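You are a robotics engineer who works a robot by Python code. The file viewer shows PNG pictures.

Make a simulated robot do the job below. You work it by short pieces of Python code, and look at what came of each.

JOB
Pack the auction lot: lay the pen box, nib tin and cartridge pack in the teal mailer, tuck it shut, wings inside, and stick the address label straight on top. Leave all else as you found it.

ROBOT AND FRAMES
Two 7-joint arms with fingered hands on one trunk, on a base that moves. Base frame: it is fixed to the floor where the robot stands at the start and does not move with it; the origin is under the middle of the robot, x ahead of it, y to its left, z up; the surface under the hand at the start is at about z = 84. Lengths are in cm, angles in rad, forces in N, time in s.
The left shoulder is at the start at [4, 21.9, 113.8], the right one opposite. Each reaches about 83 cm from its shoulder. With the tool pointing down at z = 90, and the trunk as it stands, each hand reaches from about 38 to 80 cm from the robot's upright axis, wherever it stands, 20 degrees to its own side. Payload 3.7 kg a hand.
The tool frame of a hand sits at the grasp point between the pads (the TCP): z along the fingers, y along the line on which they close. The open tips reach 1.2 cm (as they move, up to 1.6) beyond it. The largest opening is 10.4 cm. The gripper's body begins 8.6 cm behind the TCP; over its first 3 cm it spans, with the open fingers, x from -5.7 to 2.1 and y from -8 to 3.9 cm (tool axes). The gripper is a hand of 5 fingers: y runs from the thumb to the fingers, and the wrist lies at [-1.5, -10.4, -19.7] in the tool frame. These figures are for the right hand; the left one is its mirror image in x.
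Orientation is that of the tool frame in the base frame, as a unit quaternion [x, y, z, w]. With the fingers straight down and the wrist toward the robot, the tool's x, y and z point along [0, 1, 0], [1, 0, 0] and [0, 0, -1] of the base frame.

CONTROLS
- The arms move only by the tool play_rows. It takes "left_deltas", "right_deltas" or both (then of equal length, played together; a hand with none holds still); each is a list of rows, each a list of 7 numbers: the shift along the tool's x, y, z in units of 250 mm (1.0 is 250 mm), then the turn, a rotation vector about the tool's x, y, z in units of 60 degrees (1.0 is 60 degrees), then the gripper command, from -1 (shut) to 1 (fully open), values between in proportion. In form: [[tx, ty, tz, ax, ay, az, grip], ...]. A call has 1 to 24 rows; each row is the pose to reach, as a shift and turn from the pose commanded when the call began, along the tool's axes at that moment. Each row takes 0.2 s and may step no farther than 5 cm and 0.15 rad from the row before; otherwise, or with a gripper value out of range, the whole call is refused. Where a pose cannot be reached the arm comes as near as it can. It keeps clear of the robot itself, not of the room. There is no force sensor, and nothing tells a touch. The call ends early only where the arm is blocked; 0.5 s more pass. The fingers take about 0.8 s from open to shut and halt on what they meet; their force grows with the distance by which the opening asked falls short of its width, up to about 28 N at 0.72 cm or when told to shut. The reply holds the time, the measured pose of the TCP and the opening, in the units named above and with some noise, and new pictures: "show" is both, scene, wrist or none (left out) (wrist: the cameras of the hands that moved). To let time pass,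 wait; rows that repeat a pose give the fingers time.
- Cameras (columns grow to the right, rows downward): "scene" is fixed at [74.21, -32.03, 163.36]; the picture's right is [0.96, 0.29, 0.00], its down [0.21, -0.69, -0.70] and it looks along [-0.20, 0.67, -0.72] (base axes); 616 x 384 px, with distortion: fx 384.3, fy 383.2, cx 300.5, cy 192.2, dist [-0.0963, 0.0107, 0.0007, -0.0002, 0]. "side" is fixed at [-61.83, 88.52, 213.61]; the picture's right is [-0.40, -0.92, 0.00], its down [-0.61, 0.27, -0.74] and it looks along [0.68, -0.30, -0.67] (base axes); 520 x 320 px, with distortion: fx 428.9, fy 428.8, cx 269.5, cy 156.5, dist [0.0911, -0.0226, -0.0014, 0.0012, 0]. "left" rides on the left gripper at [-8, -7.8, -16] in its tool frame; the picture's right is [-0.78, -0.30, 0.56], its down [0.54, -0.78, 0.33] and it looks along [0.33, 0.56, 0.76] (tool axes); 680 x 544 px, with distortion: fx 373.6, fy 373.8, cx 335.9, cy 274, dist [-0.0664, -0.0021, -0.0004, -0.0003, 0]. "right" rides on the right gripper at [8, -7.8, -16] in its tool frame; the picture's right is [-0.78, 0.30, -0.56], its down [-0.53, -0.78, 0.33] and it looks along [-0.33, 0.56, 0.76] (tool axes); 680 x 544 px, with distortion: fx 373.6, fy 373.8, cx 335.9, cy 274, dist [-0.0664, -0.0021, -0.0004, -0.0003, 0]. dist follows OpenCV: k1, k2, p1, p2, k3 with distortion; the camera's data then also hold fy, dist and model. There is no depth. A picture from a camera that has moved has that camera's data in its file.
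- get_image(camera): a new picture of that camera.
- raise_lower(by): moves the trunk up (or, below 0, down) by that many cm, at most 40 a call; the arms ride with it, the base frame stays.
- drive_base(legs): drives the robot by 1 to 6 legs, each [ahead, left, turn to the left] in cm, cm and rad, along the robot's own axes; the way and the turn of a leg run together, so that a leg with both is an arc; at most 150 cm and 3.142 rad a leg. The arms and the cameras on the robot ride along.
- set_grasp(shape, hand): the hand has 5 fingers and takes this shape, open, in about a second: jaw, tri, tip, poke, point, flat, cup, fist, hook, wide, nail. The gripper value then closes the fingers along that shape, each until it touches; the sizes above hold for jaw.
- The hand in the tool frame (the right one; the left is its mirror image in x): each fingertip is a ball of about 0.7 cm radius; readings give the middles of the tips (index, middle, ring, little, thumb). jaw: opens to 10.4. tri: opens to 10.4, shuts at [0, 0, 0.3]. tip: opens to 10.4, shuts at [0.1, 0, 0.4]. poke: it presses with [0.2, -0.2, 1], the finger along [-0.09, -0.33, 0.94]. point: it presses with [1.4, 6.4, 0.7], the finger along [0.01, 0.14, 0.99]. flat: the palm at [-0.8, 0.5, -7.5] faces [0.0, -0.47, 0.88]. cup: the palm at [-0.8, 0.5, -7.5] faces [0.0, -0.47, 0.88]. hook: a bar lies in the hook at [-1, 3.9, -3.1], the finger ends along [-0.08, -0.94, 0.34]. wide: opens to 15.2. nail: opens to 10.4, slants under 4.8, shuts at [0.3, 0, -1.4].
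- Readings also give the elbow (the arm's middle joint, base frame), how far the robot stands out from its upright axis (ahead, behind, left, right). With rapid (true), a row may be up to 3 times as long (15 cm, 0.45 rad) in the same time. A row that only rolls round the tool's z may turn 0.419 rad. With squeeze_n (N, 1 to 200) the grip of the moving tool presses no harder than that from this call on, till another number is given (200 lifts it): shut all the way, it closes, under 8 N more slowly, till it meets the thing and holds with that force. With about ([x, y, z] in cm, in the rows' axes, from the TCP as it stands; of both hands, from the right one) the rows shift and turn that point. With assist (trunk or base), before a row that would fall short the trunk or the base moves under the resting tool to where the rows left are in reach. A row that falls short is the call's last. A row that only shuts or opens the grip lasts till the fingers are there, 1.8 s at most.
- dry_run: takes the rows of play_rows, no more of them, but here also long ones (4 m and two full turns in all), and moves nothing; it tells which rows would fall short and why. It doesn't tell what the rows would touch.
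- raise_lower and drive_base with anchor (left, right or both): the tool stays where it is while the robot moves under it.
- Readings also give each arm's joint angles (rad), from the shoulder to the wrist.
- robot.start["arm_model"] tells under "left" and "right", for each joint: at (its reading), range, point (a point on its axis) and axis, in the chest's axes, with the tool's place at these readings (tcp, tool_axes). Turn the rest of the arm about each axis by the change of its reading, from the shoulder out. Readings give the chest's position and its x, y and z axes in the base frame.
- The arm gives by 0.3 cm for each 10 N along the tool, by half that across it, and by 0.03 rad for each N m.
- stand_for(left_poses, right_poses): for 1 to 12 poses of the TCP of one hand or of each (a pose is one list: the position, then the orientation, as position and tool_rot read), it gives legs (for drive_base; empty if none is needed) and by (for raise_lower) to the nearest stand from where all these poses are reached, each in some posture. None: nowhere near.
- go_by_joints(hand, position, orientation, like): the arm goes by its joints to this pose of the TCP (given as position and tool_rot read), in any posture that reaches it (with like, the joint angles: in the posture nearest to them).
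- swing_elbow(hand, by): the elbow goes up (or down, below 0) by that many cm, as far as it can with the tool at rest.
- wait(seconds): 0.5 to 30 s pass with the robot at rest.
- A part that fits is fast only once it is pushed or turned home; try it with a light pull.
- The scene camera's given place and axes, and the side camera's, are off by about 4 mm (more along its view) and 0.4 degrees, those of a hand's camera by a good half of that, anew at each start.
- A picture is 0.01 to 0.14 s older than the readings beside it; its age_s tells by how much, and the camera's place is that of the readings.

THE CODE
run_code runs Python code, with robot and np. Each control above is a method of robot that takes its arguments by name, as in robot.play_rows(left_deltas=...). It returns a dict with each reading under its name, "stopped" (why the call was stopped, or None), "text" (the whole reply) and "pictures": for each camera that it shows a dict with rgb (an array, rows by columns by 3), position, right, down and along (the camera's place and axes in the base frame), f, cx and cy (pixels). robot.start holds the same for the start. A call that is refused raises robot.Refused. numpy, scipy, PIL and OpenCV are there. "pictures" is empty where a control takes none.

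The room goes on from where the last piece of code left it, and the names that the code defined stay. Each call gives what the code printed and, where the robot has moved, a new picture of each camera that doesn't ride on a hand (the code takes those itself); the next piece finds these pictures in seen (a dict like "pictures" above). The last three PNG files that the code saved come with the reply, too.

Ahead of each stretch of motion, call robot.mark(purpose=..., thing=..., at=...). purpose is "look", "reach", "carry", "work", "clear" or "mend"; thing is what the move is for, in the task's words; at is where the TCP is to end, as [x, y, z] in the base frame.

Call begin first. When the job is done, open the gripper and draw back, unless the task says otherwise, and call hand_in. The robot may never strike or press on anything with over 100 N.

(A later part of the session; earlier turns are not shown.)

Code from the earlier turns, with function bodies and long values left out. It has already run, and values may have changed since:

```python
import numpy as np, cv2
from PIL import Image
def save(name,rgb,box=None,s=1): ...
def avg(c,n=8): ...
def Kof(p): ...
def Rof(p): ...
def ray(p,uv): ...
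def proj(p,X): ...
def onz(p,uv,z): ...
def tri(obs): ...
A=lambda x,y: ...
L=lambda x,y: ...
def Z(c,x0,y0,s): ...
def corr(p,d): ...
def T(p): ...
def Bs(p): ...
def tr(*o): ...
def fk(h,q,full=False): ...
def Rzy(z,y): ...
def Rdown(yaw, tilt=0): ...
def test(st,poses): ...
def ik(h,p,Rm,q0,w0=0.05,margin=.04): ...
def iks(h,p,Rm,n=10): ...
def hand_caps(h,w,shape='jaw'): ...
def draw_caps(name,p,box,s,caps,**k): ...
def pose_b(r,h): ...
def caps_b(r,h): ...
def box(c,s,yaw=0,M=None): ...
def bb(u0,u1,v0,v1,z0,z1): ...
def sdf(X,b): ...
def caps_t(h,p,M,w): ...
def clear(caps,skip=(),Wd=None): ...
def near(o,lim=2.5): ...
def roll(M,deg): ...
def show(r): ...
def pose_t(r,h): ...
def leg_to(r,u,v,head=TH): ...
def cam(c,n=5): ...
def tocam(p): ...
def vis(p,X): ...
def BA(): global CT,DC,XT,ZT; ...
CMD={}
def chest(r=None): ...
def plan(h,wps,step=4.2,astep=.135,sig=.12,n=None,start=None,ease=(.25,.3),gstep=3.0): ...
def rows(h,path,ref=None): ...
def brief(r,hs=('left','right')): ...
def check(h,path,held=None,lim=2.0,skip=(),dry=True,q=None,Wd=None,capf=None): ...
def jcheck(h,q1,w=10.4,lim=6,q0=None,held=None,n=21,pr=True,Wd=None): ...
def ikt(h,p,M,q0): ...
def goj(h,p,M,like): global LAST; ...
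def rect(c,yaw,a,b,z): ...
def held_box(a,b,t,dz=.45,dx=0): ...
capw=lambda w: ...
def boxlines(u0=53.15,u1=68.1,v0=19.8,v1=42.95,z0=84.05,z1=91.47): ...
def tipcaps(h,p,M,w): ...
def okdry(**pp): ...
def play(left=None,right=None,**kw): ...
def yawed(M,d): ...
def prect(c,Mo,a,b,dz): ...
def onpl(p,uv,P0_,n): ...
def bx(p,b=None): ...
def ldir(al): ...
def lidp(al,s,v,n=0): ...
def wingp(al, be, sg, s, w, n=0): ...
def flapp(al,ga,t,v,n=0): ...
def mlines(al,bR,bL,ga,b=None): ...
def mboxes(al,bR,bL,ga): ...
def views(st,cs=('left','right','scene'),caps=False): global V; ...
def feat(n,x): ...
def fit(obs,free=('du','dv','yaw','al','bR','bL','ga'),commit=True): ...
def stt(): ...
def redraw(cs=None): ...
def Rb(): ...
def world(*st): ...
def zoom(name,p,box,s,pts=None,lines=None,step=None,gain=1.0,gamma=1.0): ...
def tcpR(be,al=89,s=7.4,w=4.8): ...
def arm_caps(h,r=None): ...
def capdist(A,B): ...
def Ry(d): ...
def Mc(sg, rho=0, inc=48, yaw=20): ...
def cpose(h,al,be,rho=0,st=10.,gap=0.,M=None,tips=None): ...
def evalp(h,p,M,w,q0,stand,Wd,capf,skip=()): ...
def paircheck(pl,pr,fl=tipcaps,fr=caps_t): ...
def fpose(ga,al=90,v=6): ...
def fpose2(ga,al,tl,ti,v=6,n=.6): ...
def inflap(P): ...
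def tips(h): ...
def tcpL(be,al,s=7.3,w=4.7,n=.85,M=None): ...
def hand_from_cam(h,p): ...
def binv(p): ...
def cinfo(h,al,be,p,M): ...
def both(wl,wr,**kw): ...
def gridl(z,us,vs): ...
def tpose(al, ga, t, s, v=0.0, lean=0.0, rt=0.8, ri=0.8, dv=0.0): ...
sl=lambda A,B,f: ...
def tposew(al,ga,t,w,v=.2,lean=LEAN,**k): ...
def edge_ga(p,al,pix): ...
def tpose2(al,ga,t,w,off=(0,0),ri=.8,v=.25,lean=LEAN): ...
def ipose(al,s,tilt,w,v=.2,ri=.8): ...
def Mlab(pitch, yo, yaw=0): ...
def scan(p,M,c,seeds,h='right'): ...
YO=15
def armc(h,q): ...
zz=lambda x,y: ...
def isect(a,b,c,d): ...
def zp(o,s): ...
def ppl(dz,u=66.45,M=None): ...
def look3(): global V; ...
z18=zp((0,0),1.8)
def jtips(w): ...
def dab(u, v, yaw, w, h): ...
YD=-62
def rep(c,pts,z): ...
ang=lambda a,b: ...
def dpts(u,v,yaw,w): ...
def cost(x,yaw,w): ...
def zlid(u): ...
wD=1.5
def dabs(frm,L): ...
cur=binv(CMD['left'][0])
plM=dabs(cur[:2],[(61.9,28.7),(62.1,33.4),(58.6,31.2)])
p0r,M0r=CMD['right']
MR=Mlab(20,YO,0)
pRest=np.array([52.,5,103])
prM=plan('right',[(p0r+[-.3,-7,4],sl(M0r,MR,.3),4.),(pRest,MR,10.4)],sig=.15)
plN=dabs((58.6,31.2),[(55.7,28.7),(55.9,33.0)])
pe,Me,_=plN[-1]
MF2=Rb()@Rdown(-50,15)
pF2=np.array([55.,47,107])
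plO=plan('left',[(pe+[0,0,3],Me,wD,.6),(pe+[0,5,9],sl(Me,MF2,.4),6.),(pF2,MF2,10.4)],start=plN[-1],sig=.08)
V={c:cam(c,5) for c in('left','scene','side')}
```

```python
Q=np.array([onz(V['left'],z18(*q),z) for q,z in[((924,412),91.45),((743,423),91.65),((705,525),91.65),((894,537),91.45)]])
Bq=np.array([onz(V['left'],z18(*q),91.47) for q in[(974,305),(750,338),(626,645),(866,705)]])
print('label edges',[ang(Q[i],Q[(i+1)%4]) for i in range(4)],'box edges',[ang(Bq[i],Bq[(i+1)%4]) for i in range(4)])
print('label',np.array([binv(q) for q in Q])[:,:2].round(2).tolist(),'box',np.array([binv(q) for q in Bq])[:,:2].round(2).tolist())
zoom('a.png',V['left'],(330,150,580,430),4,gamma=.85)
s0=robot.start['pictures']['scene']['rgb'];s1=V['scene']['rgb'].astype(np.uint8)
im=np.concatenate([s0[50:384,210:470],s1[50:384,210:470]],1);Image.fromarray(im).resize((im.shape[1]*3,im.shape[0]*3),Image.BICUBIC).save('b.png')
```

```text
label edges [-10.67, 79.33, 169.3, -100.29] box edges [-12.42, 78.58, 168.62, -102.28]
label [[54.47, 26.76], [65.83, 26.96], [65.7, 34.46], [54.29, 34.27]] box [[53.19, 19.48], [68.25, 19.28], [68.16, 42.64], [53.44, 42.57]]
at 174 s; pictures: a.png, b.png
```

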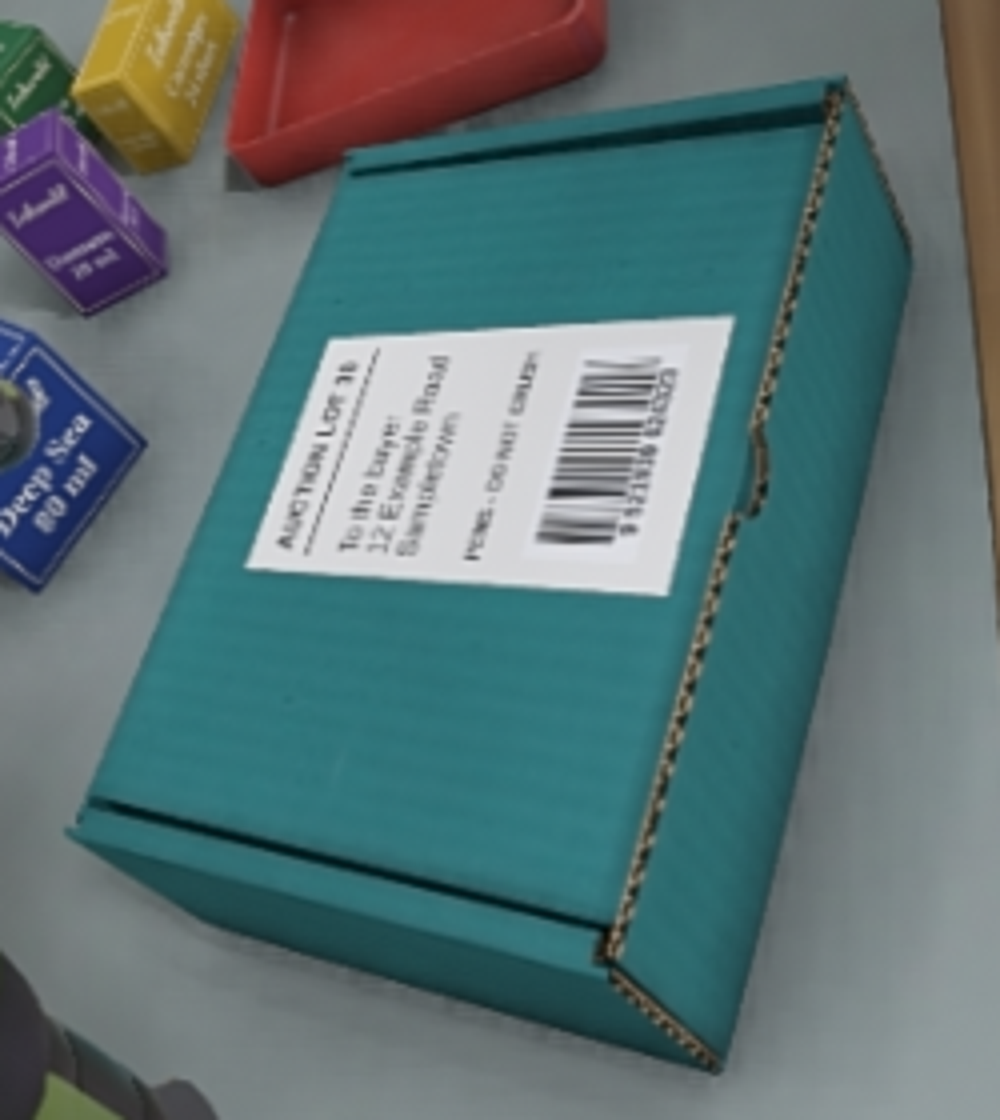

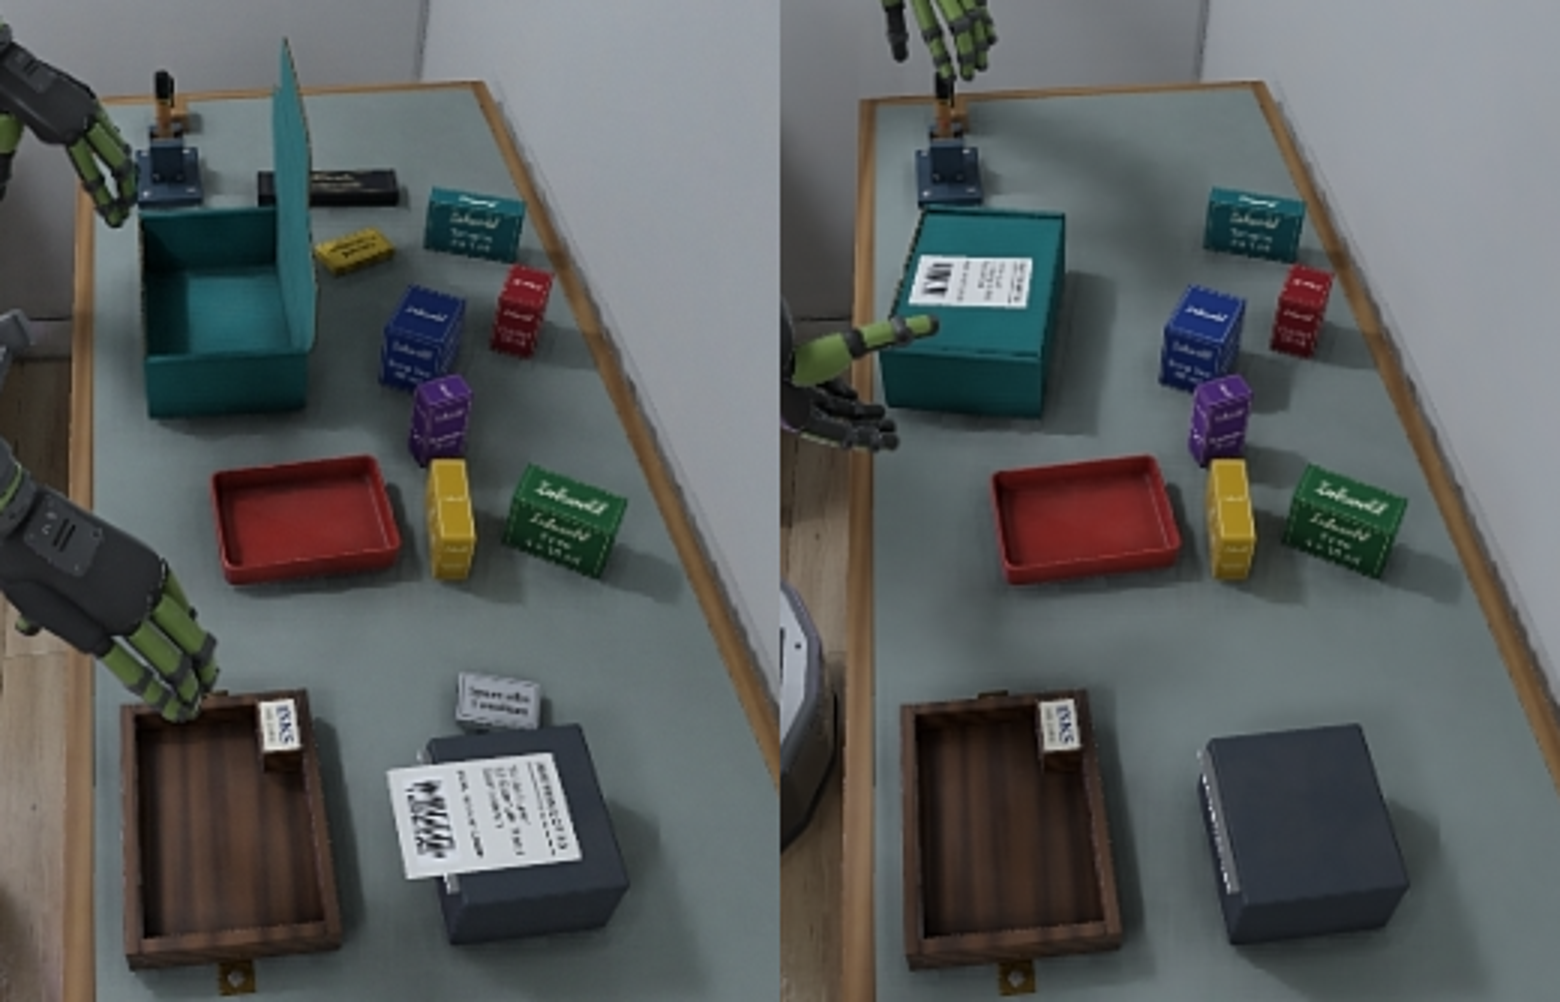

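Request:
hand_in()

```text
Handed in.
```

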